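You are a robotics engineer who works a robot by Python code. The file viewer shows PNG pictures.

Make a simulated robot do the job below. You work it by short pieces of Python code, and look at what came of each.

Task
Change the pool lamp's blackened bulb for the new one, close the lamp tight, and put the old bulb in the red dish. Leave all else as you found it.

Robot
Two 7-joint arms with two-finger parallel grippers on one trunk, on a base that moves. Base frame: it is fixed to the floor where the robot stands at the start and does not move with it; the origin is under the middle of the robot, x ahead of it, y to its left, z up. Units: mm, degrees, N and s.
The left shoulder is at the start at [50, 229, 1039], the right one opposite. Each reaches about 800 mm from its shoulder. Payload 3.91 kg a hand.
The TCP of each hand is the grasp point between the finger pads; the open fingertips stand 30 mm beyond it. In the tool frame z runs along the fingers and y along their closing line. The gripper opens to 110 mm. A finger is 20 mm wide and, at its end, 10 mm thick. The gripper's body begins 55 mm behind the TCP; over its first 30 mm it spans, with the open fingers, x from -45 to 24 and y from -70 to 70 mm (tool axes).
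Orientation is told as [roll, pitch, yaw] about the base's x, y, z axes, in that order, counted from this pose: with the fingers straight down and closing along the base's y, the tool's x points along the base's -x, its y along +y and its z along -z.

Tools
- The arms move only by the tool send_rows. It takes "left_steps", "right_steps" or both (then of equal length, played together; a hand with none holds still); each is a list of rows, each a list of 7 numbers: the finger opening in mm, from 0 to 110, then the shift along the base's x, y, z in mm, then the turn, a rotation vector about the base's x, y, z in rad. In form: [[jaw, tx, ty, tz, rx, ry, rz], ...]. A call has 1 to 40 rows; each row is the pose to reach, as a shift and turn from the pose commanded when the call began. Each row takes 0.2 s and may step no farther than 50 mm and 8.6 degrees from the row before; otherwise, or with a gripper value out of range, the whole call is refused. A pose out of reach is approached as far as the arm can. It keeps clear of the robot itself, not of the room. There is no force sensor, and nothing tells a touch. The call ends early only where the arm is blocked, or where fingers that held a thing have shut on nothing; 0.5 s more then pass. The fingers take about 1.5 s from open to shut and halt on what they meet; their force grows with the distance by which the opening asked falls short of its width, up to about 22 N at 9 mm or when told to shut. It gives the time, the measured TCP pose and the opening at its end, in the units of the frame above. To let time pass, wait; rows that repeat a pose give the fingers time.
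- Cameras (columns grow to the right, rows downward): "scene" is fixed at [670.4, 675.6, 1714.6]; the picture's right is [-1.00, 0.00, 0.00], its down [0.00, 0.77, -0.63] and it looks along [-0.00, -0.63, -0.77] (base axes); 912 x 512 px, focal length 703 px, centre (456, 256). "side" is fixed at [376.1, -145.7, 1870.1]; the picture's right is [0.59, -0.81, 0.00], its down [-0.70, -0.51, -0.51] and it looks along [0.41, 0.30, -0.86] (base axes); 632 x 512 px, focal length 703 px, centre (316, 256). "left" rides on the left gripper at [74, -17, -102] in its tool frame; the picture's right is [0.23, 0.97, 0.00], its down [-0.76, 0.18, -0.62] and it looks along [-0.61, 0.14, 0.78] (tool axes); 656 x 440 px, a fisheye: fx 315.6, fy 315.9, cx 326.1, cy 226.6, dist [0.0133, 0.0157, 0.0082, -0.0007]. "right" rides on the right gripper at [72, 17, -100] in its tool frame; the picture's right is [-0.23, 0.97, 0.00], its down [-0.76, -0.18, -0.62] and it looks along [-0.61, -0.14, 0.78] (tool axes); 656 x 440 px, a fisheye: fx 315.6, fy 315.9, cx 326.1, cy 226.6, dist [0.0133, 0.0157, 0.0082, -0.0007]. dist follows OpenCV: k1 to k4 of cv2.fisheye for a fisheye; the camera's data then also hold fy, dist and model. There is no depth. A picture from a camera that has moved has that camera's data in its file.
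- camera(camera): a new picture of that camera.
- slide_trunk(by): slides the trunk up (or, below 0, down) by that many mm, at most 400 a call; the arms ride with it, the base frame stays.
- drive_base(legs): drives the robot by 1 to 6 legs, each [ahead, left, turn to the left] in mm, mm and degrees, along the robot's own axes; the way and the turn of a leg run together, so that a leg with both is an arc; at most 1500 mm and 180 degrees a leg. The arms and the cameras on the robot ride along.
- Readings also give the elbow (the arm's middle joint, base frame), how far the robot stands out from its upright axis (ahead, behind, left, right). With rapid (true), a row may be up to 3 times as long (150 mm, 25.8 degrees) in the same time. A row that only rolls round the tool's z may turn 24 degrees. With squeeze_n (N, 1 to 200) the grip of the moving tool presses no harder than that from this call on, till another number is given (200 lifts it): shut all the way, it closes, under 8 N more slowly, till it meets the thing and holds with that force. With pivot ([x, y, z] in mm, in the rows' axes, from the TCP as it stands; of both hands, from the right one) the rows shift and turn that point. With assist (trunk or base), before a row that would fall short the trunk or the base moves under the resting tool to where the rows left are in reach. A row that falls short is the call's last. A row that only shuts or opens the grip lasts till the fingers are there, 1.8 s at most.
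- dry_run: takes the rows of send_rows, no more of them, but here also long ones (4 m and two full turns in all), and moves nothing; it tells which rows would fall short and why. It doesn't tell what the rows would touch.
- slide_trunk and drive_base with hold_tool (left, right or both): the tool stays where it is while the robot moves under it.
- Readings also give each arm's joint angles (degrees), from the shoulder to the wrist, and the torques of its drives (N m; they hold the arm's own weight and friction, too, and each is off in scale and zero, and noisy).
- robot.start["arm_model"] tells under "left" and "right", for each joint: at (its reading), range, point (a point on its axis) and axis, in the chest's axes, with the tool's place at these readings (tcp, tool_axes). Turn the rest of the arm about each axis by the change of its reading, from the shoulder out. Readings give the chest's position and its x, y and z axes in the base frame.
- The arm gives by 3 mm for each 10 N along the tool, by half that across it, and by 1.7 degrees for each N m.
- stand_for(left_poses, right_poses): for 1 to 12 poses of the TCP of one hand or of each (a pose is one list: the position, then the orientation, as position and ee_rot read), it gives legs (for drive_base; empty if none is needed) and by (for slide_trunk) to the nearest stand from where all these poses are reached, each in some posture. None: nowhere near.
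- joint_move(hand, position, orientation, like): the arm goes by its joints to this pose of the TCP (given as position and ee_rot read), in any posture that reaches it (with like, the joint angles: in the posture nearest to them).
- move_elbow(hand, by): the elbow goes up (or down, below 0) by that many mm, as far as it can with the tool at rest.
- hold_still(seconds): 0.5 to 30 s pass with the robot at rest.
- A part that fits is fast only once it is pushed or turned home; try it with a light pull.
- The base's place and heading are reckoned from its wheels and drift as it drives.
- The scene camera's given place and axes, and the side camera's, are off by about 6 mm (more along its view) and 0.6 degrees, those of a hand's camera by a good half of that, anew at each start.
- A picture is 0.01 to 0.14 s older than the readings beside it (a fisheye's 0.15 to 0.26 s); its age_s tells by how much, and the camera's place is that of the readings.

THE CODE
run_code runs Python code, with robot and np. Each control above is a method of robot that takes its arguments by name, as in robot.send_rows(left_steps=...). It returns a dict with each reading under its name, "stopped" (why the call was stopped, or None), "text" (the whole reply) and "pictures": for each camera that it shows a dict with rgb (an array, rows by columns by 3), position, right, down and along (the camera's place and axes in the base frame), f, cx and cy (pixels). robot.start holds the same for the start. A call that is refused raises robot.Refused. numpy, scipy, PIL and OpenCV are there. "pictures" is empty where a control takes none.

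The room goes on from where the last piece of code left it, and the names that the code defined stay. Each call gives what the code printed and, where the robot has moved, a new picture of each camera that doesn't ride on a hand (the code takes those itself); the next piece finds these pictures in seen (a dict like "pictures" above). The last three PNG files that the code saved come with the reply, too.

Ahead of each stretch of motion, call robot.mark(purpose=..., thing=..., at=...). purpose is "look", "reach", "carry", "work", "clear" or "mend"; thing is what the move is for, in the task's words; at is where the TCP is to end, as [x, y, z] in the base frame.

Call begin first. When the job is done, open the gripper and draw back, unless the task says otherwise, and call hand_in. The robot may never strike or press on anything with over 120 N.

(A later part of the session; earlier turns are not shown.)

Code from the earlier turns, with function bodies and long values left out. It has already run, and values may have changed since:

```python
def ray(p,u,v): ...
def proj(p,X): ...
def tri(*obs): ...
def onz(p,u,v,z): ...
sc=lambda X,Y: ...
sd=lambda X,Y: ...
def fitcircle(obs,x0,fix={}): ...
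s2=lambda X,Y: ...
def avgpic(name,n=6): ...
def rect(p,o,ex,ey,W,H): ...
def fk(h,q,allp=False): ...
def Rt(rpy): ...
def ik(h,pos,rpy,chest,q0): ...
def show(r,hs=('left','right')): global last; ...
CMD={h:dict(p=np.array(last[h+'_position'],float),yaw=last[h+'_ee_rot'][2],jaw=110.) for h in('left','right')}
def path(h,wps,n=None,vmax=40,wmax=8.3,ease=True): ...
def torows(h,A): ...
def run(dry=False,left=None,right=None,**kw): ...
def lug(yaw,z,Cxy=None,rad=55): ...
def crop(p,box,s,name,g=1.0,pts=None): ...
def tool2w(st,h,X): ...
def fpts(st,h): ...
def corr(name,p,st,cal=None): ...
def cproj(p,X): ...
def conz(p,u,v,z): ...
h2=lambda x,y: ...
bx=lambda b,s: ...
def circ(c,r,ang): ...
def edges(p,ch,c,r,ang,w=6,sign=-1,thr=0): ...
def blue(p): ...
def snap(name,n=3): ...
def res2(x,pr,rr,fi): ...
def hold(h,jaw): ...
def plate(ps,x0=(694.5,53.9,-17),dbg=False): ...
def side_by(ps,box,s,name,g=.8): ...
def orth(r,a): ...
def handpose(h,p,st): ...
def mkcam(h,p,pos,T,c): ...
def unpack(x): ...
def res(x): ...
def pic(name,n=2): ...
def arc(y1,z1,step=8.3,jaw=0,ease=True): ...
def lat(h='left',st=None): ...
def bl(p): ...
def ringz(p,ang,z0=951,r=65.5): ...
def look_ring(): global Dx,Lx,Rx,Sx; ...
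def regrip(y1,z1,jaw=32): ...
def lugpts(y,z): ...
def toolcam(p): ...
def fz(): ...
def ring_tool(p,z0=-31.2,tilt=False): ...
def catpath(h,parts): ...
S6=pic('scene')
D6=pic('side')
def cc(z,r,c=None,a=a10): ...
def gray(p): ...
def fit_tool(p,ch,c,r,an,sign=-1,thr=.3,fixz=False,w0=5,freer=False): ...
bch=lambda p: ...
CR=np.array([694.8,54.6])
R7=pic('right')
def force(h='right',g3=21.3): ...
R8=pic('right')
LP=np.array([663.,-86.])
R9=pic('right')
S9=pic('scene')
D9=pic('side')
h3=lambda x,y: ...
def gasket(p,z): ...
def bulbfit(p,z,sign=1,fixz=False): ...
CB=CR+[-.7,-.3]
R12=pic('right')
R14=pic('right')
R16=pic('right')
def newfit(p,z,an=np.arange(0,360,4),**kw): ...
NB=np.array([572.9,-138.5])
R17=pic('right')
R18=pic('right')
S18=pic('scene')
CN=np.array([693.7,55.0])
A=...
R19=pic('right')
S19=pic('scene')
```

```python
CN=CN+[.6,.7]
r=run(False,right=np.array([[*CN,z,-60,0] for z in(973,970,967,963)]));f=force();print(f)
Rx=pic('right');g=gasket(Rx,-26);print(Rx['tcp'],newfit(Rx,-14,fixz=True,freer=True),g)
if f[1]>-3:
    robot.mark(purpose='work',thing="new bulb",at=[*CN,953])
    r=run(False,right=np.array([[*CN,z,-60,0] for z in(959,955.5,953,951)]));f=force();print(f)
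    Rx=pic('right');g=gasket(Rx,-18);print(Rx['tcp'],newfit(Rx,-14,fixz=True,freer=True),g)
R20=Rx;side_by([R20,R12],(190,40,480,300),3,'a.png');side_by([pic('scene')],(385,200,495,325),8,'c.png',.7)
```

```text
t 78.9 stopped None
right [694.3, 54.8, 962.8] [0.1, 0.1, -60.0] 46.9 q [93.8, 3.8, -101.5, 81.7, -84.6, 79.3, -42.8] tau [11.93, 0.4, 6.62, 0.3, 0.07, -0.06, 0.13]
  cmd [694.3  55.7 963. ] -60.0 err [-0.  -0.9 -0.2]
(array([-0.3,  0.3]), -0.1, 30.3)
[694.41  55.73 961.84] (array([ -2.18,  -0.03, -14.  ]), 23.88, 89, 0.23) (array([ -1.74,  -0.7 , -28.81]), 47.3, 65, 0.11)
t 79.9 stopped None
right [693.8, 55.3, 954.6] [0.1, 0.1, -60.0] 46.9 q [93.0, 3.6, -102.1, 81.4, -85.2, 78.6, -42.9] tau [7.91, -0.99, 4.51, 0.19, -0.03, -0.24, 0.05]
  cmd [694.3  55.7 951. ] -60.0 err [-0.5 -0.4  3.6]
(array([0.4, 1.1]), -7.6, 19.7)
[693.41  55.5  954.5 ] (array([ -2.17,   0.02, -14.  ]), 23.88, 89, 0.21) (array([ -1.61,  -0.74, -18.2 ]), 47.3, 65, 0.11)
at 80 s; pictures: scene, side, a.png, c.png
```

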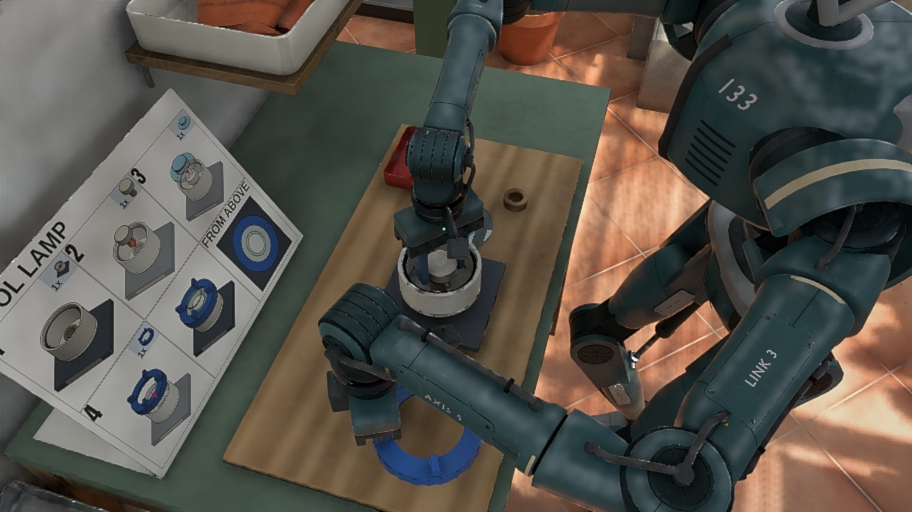

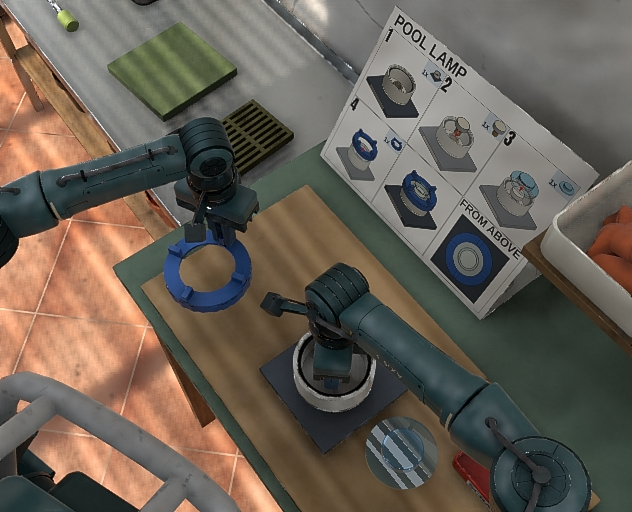

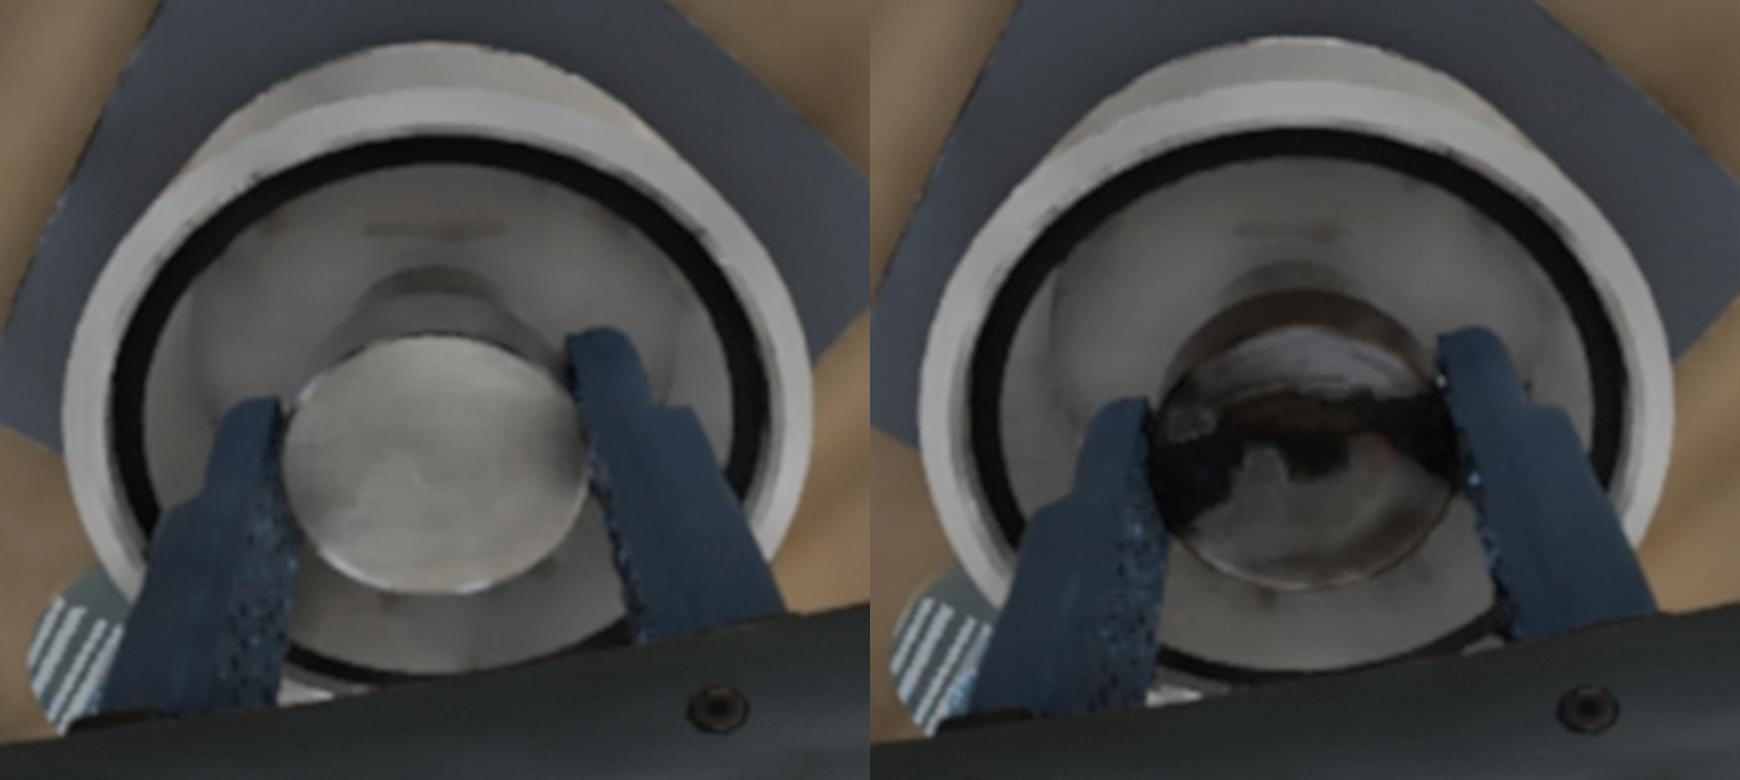

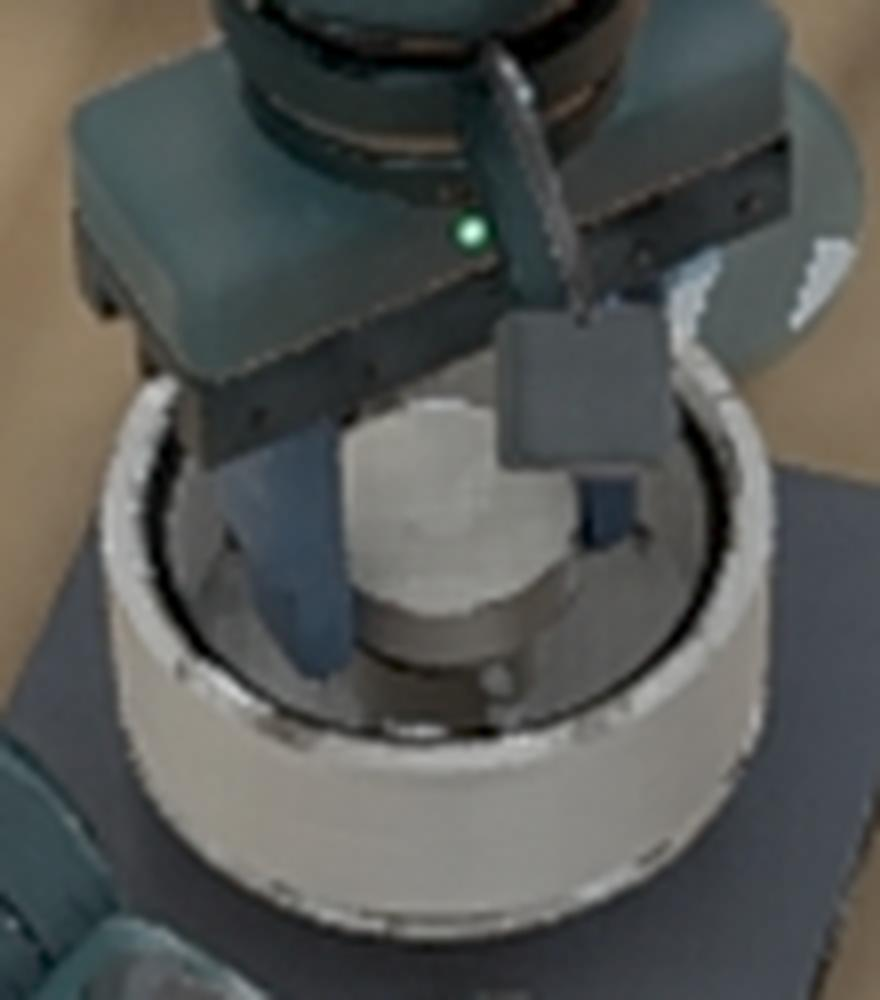

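```python
for z in(948.5,):
    r=run(False,right=np.array([[*CN,z,-60,0]]));print(force());Rx=pic('right');print(Rx['tcp'],newfit(Rx,-14,fixz=True,freer=True),gasket(Rx,-18))
r=run(False,right=np.array([[*CN,953,-60,0],[*CN,956.5,-60,0]]));print(force());Rx=pic('right');print(Rx['tcp'],newfit(Rx,-14,fixz=True,freer=True),gasket(Rx,-18))
```

```text
t 80.4 stopped None
right [693.9, 55.5, 954.3] [0.2, 0.1, -60.0] 47.0 q [92.9, 3.6, -102.1, 81.3, -85.3, 78.5, -42.8] tau [6.18, -1.2, 2.52, 0.27, -0.11, -0.39, 0.09]
  cmd [694.3  55.7 948.5] -60.0 err [-0.4 -0.2  5.8]
(array([0.9, 1.6]), -14.6, 15.0)
[693.49  55.7  954.18] (array([ -2.13,  -0.08, -14.  ]), 23.86, 89, 0.22) (array([ -1.67,  -0.66, -18.07]), 47.3, 65, 0.1)
t 81.1 stopped None
right [695.0, 55.9, 954.1] [0.0, 0.1, -60.0] 46.9 q [93.0, 3.6, -102.0, 81.2, -85.1, 78.7, -43.1] tau [12.22, -0.8, 6.91, 0.03, 0.06, 0.08, 0.05]
  cmd [694.3  55.7 956.5] -60.0 err [ 0.7  0.2 -2.4]
(array([-0.4, -0.3]), 1.5, 31.0)
[694.4   55.79 954.06] (array([ -2.48,   0.01, -14.  ]), 24.0, 89, 0.19) (array([ -1.9 ,  -0.28, -17.81]), 47.3, 65, 0.1)
at 81 s; pictures: scene, side
```

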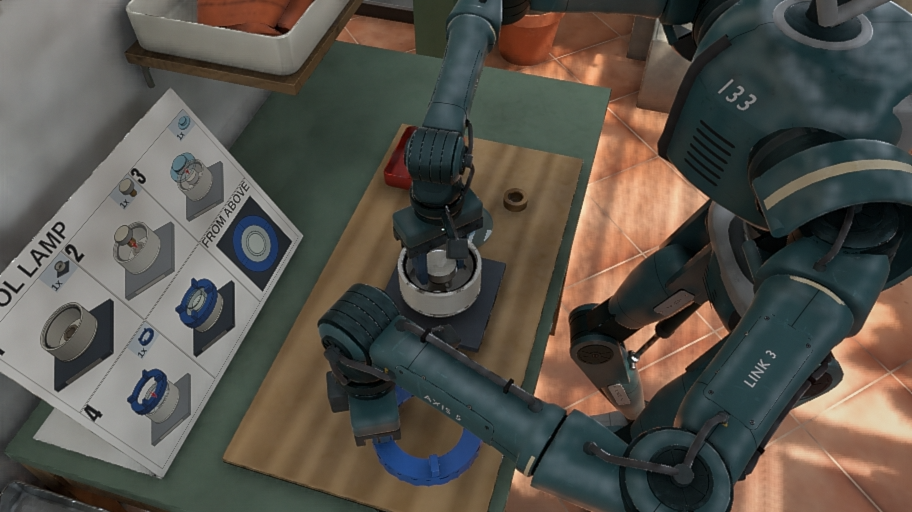

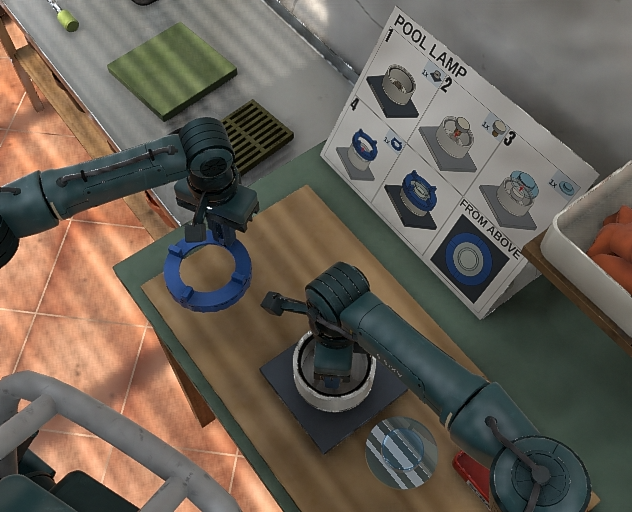

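```python
r=run(False,right=np.array([[*CN,957.9,-60,0]]));print(force());Rx=pic('right');print(Rx['tcp'],newfit(Rx,-14,fixz=True,freer=True),gasket(Rx,-18))
```

```text
t 81.6 stopped None
right [694.8, 55.8, 956.5] [0.1, 0.1, -59.9] 46.9 q [93.2, 3.6, -101.8, 81.2, -85.0, 78.9, -43.0] tau [12.12, 0.54, 6.63, 0.12, 0.09, 0.13, 0.05]
  cmd [694.3  55.7 957.9] -60.0 err [ 0.5  0.1 -1.4]
(array([-0.6, -0.5]), 0.7, 30.9)
[694.64  56.56 956.3 ] (array([ -2.49,  -0.01, -14.  ]), 24.0, 89, 0.18) (array([ -1.37,   0.58, -18.71]), 47.3, 65, 0.09)
at 82 s; pictures: scene, side
```

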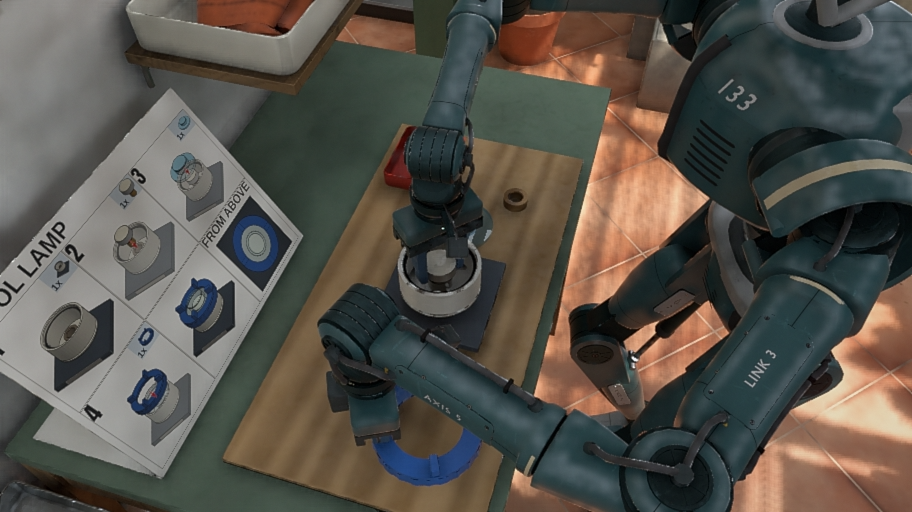

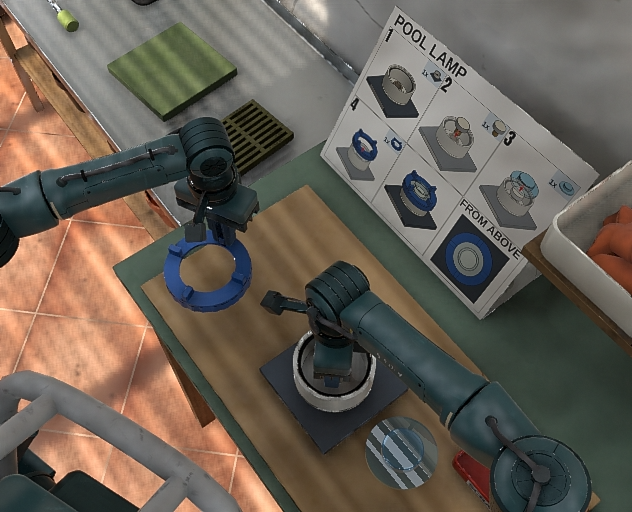

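```python
robot.mark(purpose='work',thing="new bulb",at=[*CN,954])
r=run(False,right=np.array([[*CN,z,-60,0] for z in(964,972,976,972,966,960,955,951,948,946)]),squeeze_n=20);print(force());Rx=pic('right');print(Rx['tcp'],newfit(Rx,-14,fixz=True,freer=True),gasket(Rx,-18))
side_by([Rx,R12],(190,40,480,300),3,'a.png')
```

```text
t 83.8 stopped None
right [694.6, 55.7, 953.5] [0.2, 0.0, -60.0] 46.4 q [92.7, 3.3, -101.9, 80.8, -85.5, 78.7, -43.1] tau [5.4, -0.92, 2.23, 0.64, -0.2, -0.76, 0.06]
  cmd [694.3  55.7 946. ] -60.0 err [0.3 0.  7.5]
(array([1.7, 3.2]), -17.0, 12.4)
[694.14  55.73 953.41] (array([ -2.52,   0.06, -14.  ]), 24.0, 88, 0.19) (array([ -1.96,   0.83, -17.77]), 47.3, 65, 0.13)
at 84 s; pictures: scene, side, a.png
```

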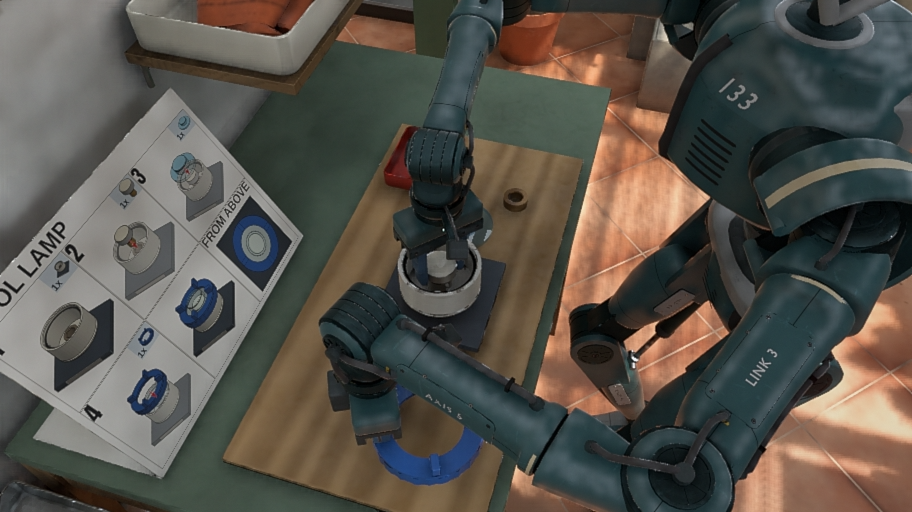

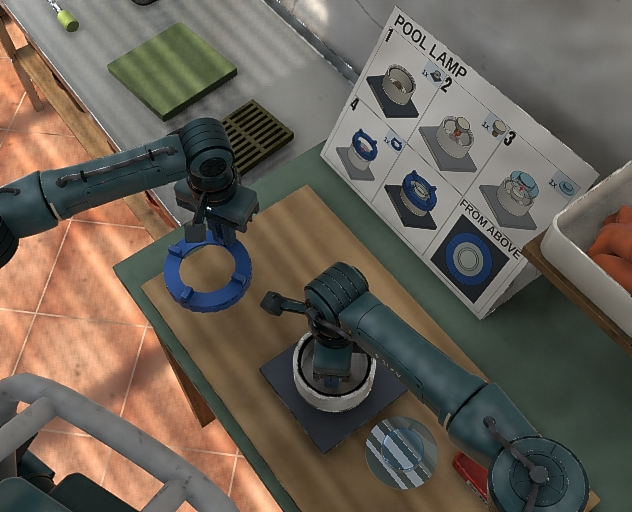

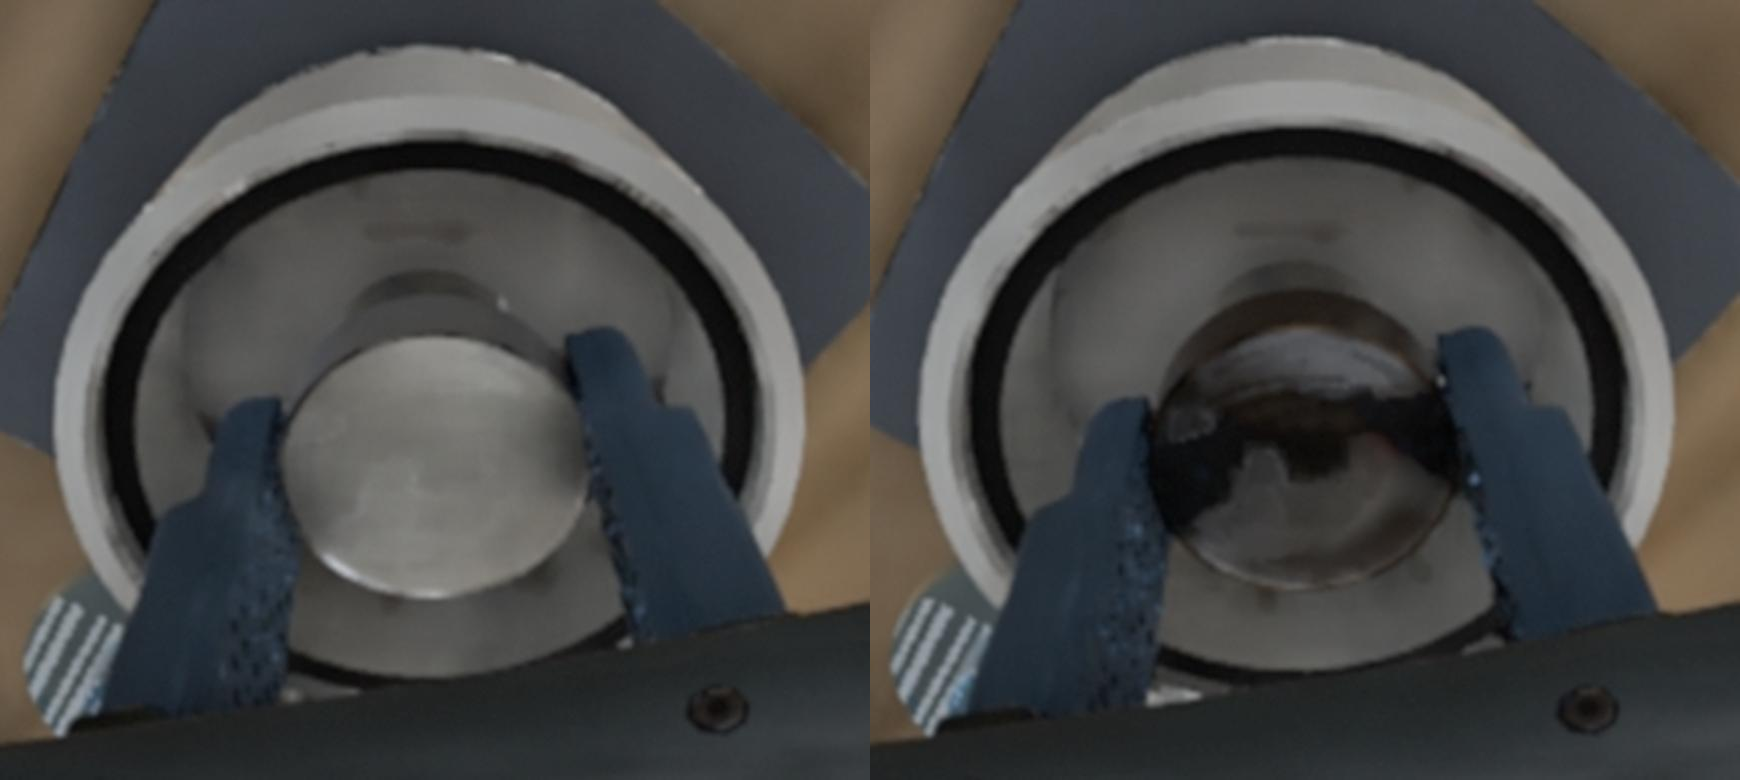

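```python
robot.mark(purpose='clear',thing="new bulb",at=[*CN,990])
r=run(False,right=np.array([[*CN,951,-60,0],[*CN,954.5,-60,0],[*CN,954.5,-60,60]]));print(force());Rx=pic('right');print(newfit(Rx,-14,fixz=True,freer=True),gasket(Rx,-18))
robot.mark(purpose='reach',thing="pool lamp's lens",at=[*LP,903])
A=np.array([[*CN,964,-60,60],[*CN,982,-60,60]]);sv=dict(CMD['right']);CMD['right']=dict(p=A[-1][:3],yaw=-60,jaw=60)
A=np.vstack([A,path('right',[([690,35,1002],-60,63),([672,-45,997],-60,72),([664,-83,955],-60,76),([*LP,925],-60,76),([*LP,903],-60,76)],vmax=34)]);CMD['right']=sv;print(A.round())
r=run(False,right=A);print(force())
lensfit=lambda p,z=-33:fit_tool(p,bl(p),[0,0,z],51,np.r_[np.arange(50,72,3),np.arange(150,210,3),np.arange(290,310,3)])
R21=pic('right');S21=pic('scene');D21=pic('side');print(R21['tcp'],lensfit(R21),lensfit(R9),lensfit(R8))
side_by([R21,R9],(190,40,480,300),3,'a.png');side_by([S21,S9],(390,220,490,320),8,'b.png');side_by([D21,D9],(285,315,385,415),8,'c.png')
```

```text
t 84.7 stopped None
right [694.7, 55.8, 953.5] [0.1, 0.1, -60.0] 60.4 q [92.8, 3.5, -101.9, 81.1, -85.4, 78.8, -43.0] tau [11.78, -0.18, 6.54, 0.2, 0.05, 0.04, 0.14]
  cmd [694.3  55.7 954.5] -60.0 err [ 0.4  0.1 -1. ]
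(array([-0.3, -0.1]), 0.1, 29.8)
(array([ -2.84,   0.57, -14.  ]), 24.07, 90, 0.22) (array([ -1.93,   1.01, -17.52]), 47.3, 65, 0.12)
[[ 694.   56.  964.  -60.   60.]
 [ 694.   56.  982.  -60.   60.]
 [ 692.   44.  998.  -60.   62.]
 [ 686.   16. 1002.  -60.   65.]
 [ 678.  -18. 1000.  -60.   69.]
 [ 671.  -48.  996.  -60.   72.]
 [ 666.  -74.  974.  -60.   75.]
 [ 663.  -85.  944.  -60.   76.]
 [ 663.  -86.  918.  -60.   76.]
 [ 663.  -86.  903.  -60.   76.]]
t 87.1 stopped None
right [661.3, -86.3, 900.1] [0.1, 0.0, -59.9] 75.5 q [89.3, 28.8, -107.7, 105.1, -95.5, 72.7, -42.7] tau [10.41, -0.15, 5.78, 0.91, -0.02, -0.04, 0.06]
  cmd [663. -86. 903.] -60.0 err [-1.7 -0.3 -2.9]
(array([0.1, 0.2]), -2.2, 28.5)
[661.53 -85.96 900.28] (array([  0.33,  -0.7 , -35.71]), 51.0, 35, 0.1) (array([  0.91,  -0.11, -30.09]), 51.0, 35, 0.1) (array([  0.68,  -0.16, -30.28]), 51.0, 35, 0.09)
at 87 s; pictures: scene, side, a.png, b.png, c.png
```

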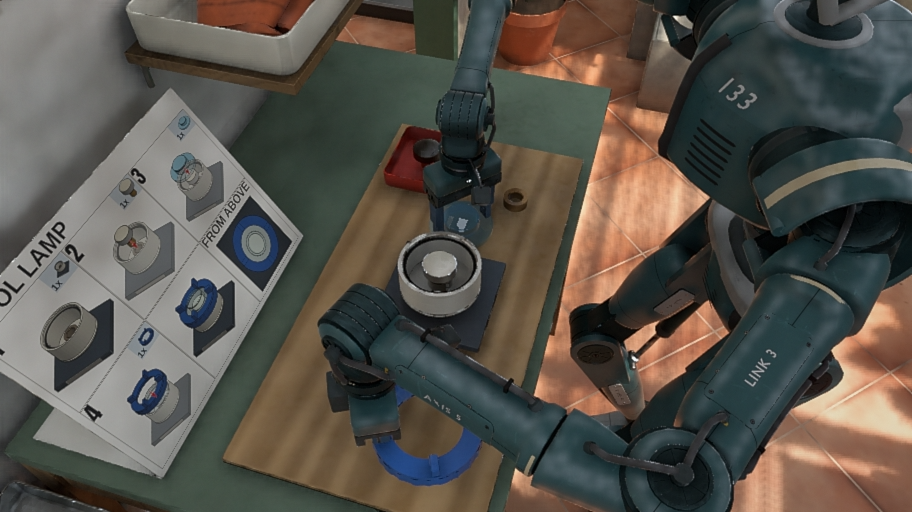

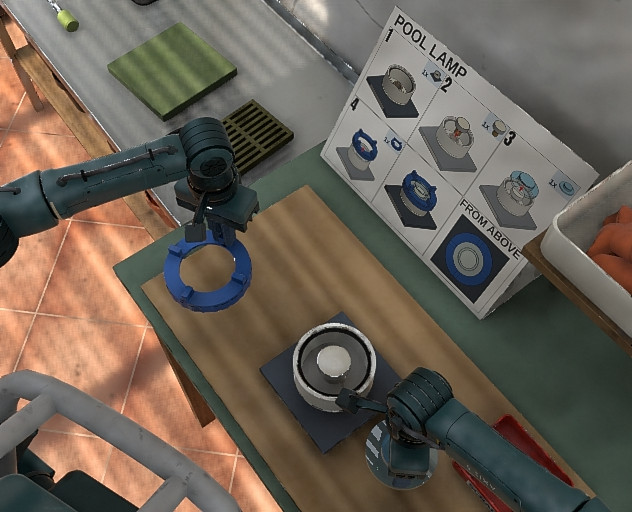

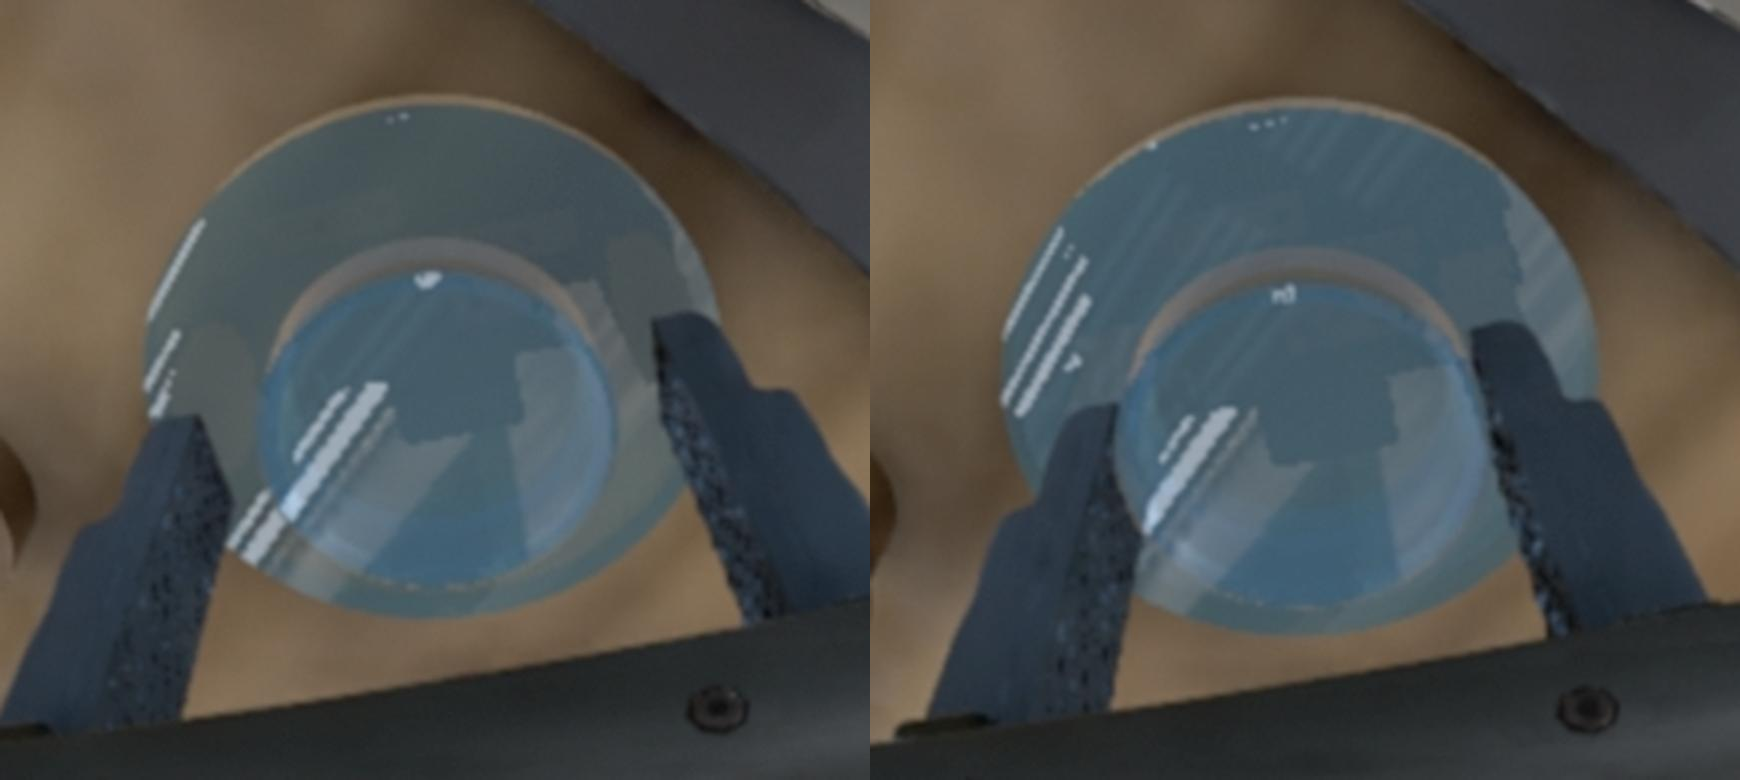

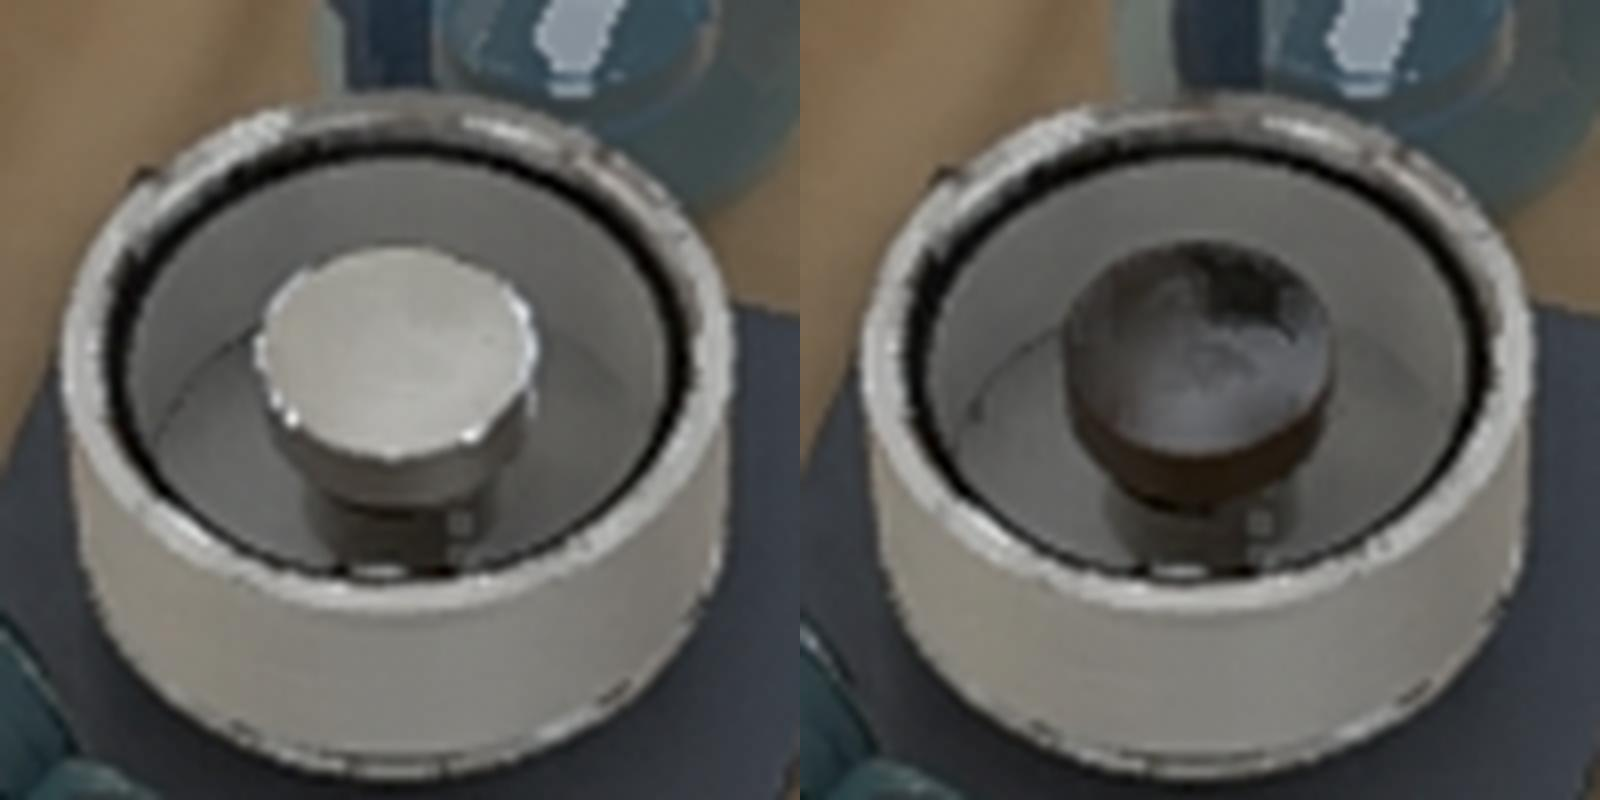

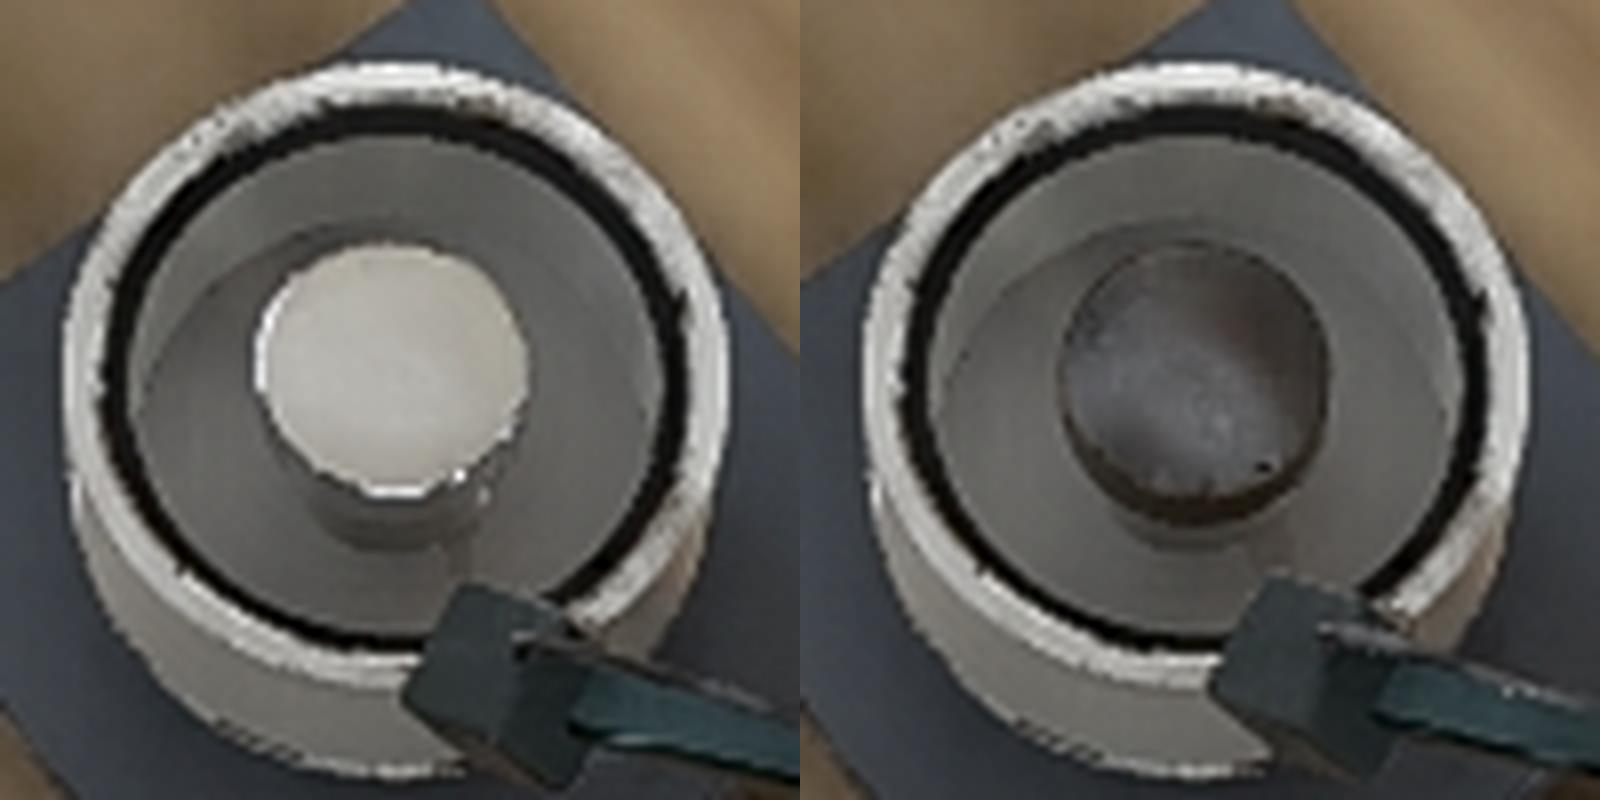

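```python
robot.mark(purpose='carry',thing="pool lamp's lens",at=[*CR,977])
r=run(False,right=hold('right',0),squeeze_n=200);print(force());Rx=pic('right');print(lensfit(Rx))
if 56<r['right_gripper_width']<60:
    A=path('right',[([*LP,930],-60,0),([666,-74,985],-60,0),([674,-35,1003],-60,0),([691,40,1003],-60,0),([*CR,993],-60,0)],vmax=30);A=np.vstack([A,[*CR,989.5,-60,0],[*CR,988,-60,0]]);print(A.round())
    r=run(False,right=A);print(force())
    R22=pic('right');S22=pic('scene');D22=pic('side');print(R22['tcp'],lensfit(R22))
    side_by([R22,R7],(190,20,480,280),3,'a.png');side_by([S22,S6],(390,220,490,320),8,'b.png');side_by([D22,D6],(285,315,385,415),8,'c.png')
```

```text
t 88.1 stopped None
right [661.4, -85.8, 900.2] [0.1, 0.0, -59.9] 57.9 q [89.4, 28.7, -107.7, 105.0, -95.5, 72.7, -42.6] tau [10.21, -0.3, 6.13, 1.13, 0.07, 0.11, 0.05]
  cmd [663. -86. 903.] -60.0 err [-1.6  0.2 -2.8]
(array([-0.4, -0.4]), -0.3, 28.4)
(array([ -0.15,  -0.18, -29.95]), 51.0, 35, 0.1)
[[ 663.  -86.  919.  -60.    0.]
 [ 663.  -85.  948.  -60.    0.]
 [ 665.  -78.  977.  -60.    0.]
 [ 669.  -62.  995.  -60.    0.]
 [ 674.  -33. 1003.  -60.    0.]
 [ 681.   -5. 1003.  -60.    0.]
 [ 687.   24. 1003.  -60.    0.]
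 [ 692.   44. 1002.  -60.    0.]
 [ 695.   55.  993.  -60.    0.]
 [ 695.   55.  990.  -60.    0.]
 [ 695.   55.  988.  -60.    0.]]
t 90.6 stopped None
right [694.6, 55.8, 987.2] [0.1, -0.1, -59.9] 57.9 q [95.8, 4.0, -99.5, 81.9, -83.0, 81.9, -43.0] tau [11.98, 0.58, 6.53, -0.03, 0.0, -0.01, 0.13]
  cmd [694.8  54.6 988. ] -60.0 err [-0.2  1.2 -0.8]
(array([0., 0.]), -0.2, 30.2)
[694.47  55.38 987.22] (array([ -0.35,  -0.15, -30.13]), 51.0, 35, 0.1)
at 91 s; pictures: scene, side, a.png, b.png, c.png
```

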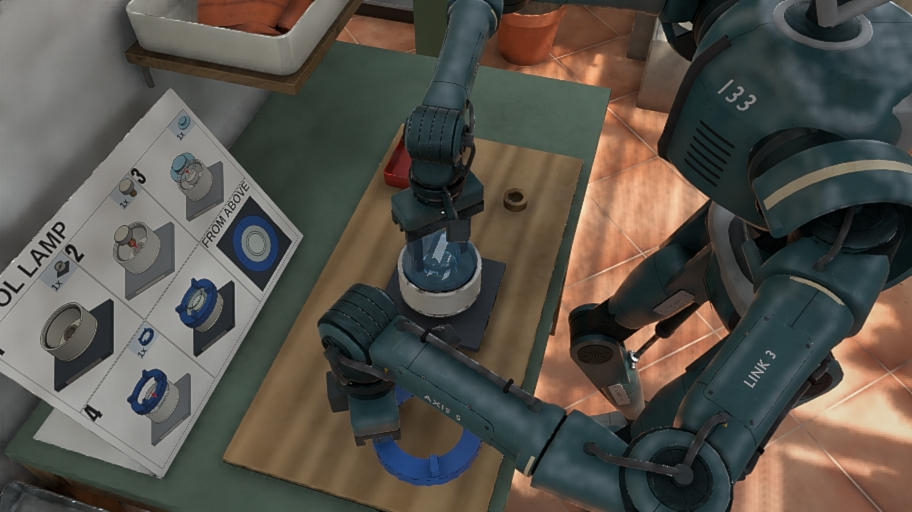

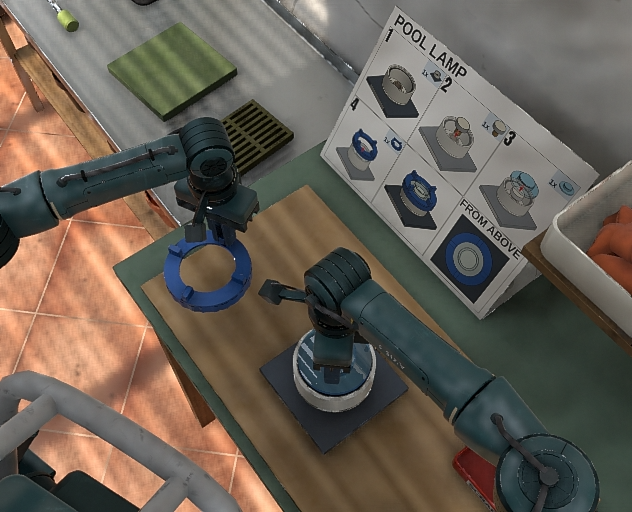

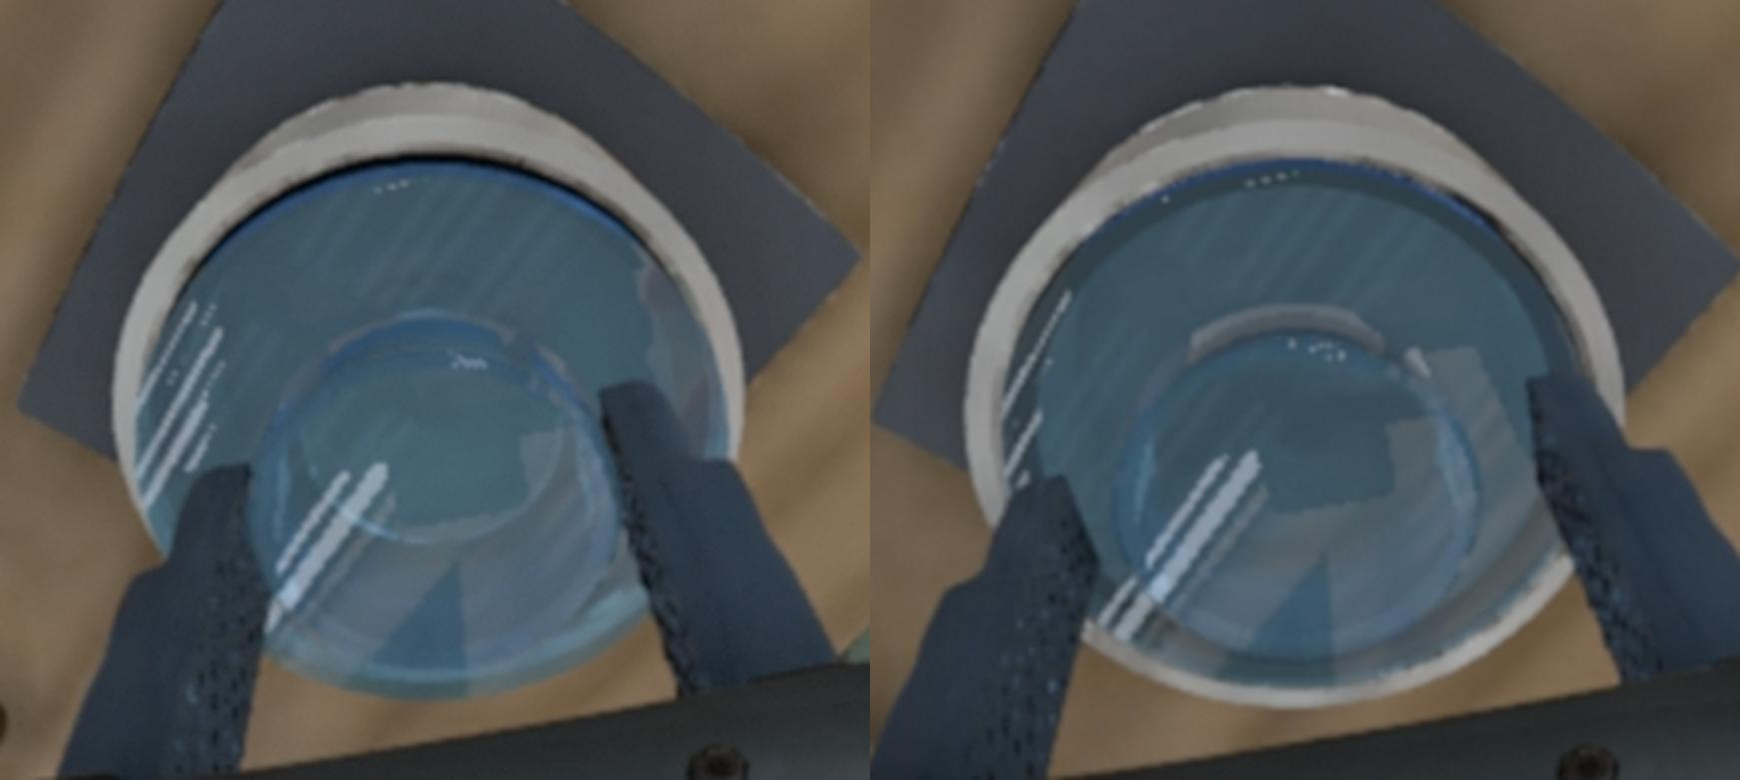

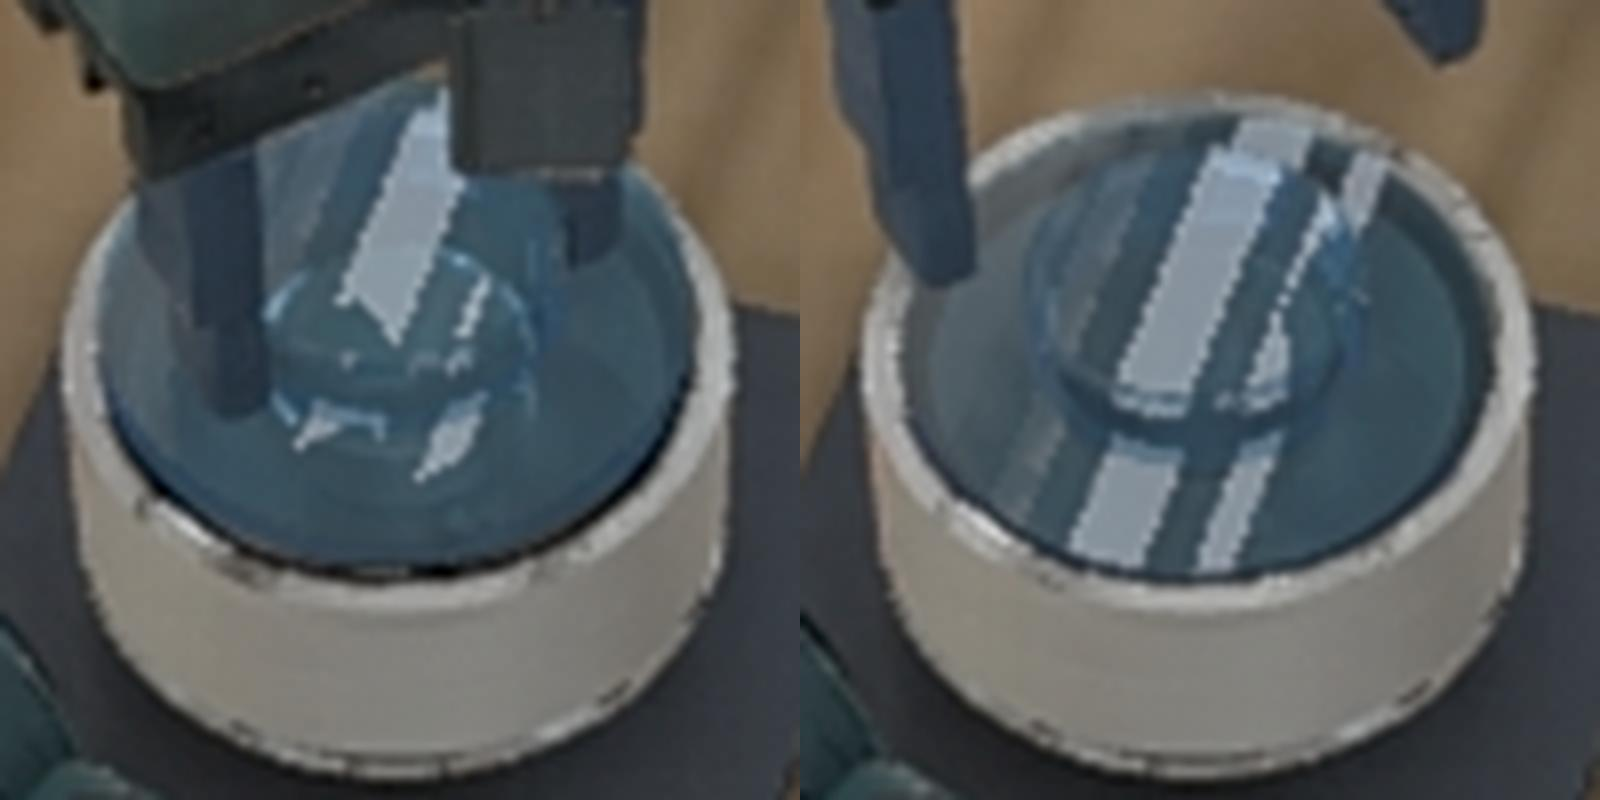

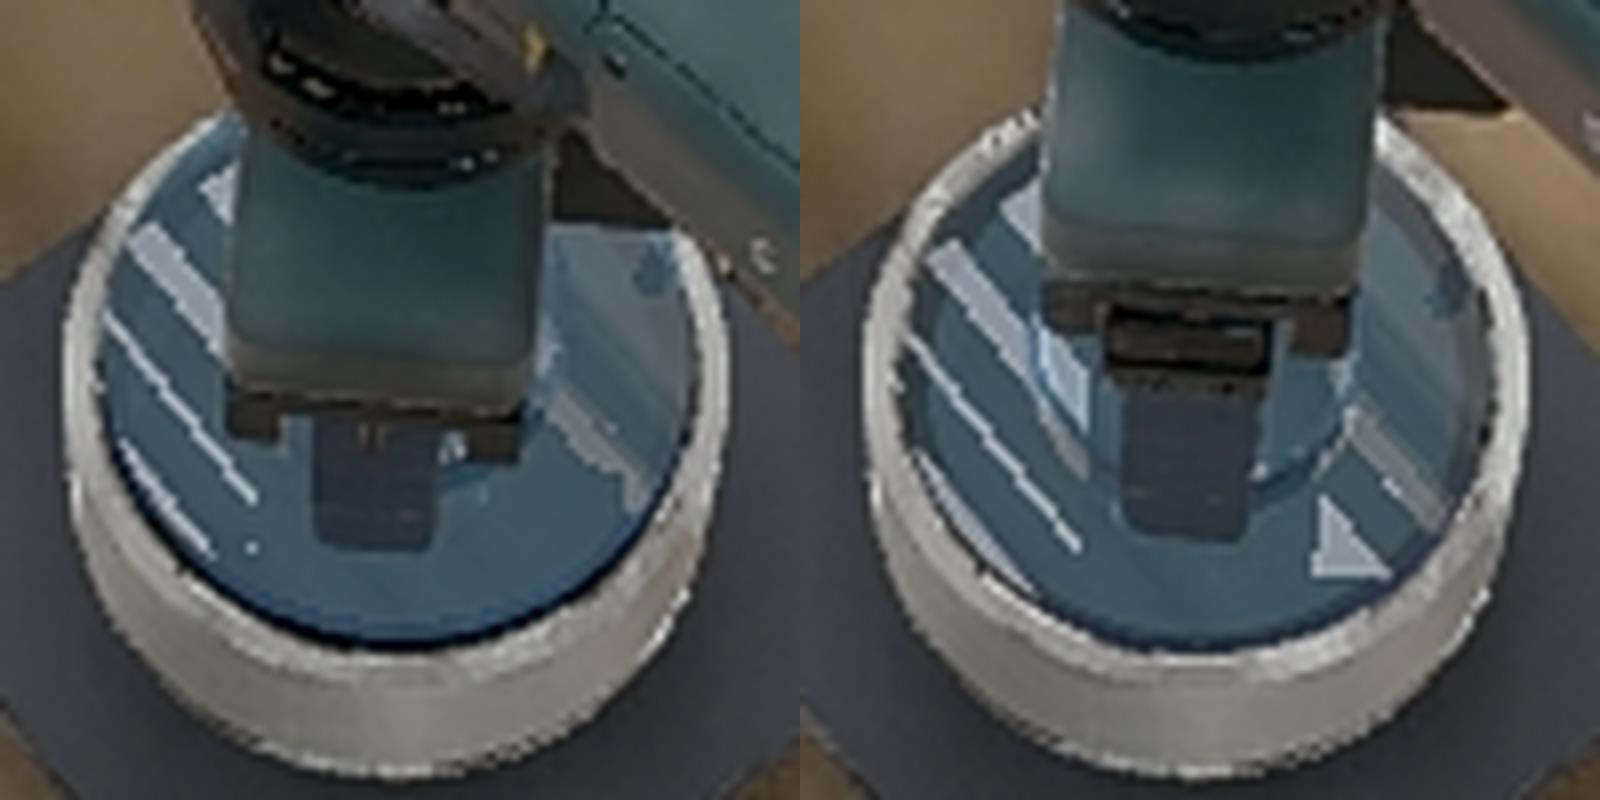

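```python
CL=CR+[-.5,-.3]
r=run(False,right=np.array([[*CL,z,-60,0] for z in(985,981,978,975.5,973.5)]));print(force())
R23=pic('right');S23=pic('scene');D23=pic('side');print(R23['tcp'],lensfit(R23))
side_by([R23,R7],(190,20,480,280),3,'a.png');side_by([S23,S6],(390,220,490,320),8,'b.png');side_by([D23,D6],(285,315,385,415),8,'c.png')
```

```text
t 91.9 stopped None
right [695.3, 57.6, 976.7] [0.8, 0.8, -59.8] 57.9 q [94.8, 4.4, -99.9, 82.2, -84.0, 80.3, -43.0] tau [7.16, 1.28, 1.97, 0.38, -0.15, 0.9, 0.02]
  cmd [694.3  54.3 973.5] -60.0 err [1.  3.3 3.2]
(array([-0.3, -4.2]), -11.4, 18.2)
[694.75  57.36 977.19] (array([  0.01,  -0.22, -30.69]), 51.0, 35, 0.16)
at 92 s; pictures: scene, side, a.png, b.png, c.png
```

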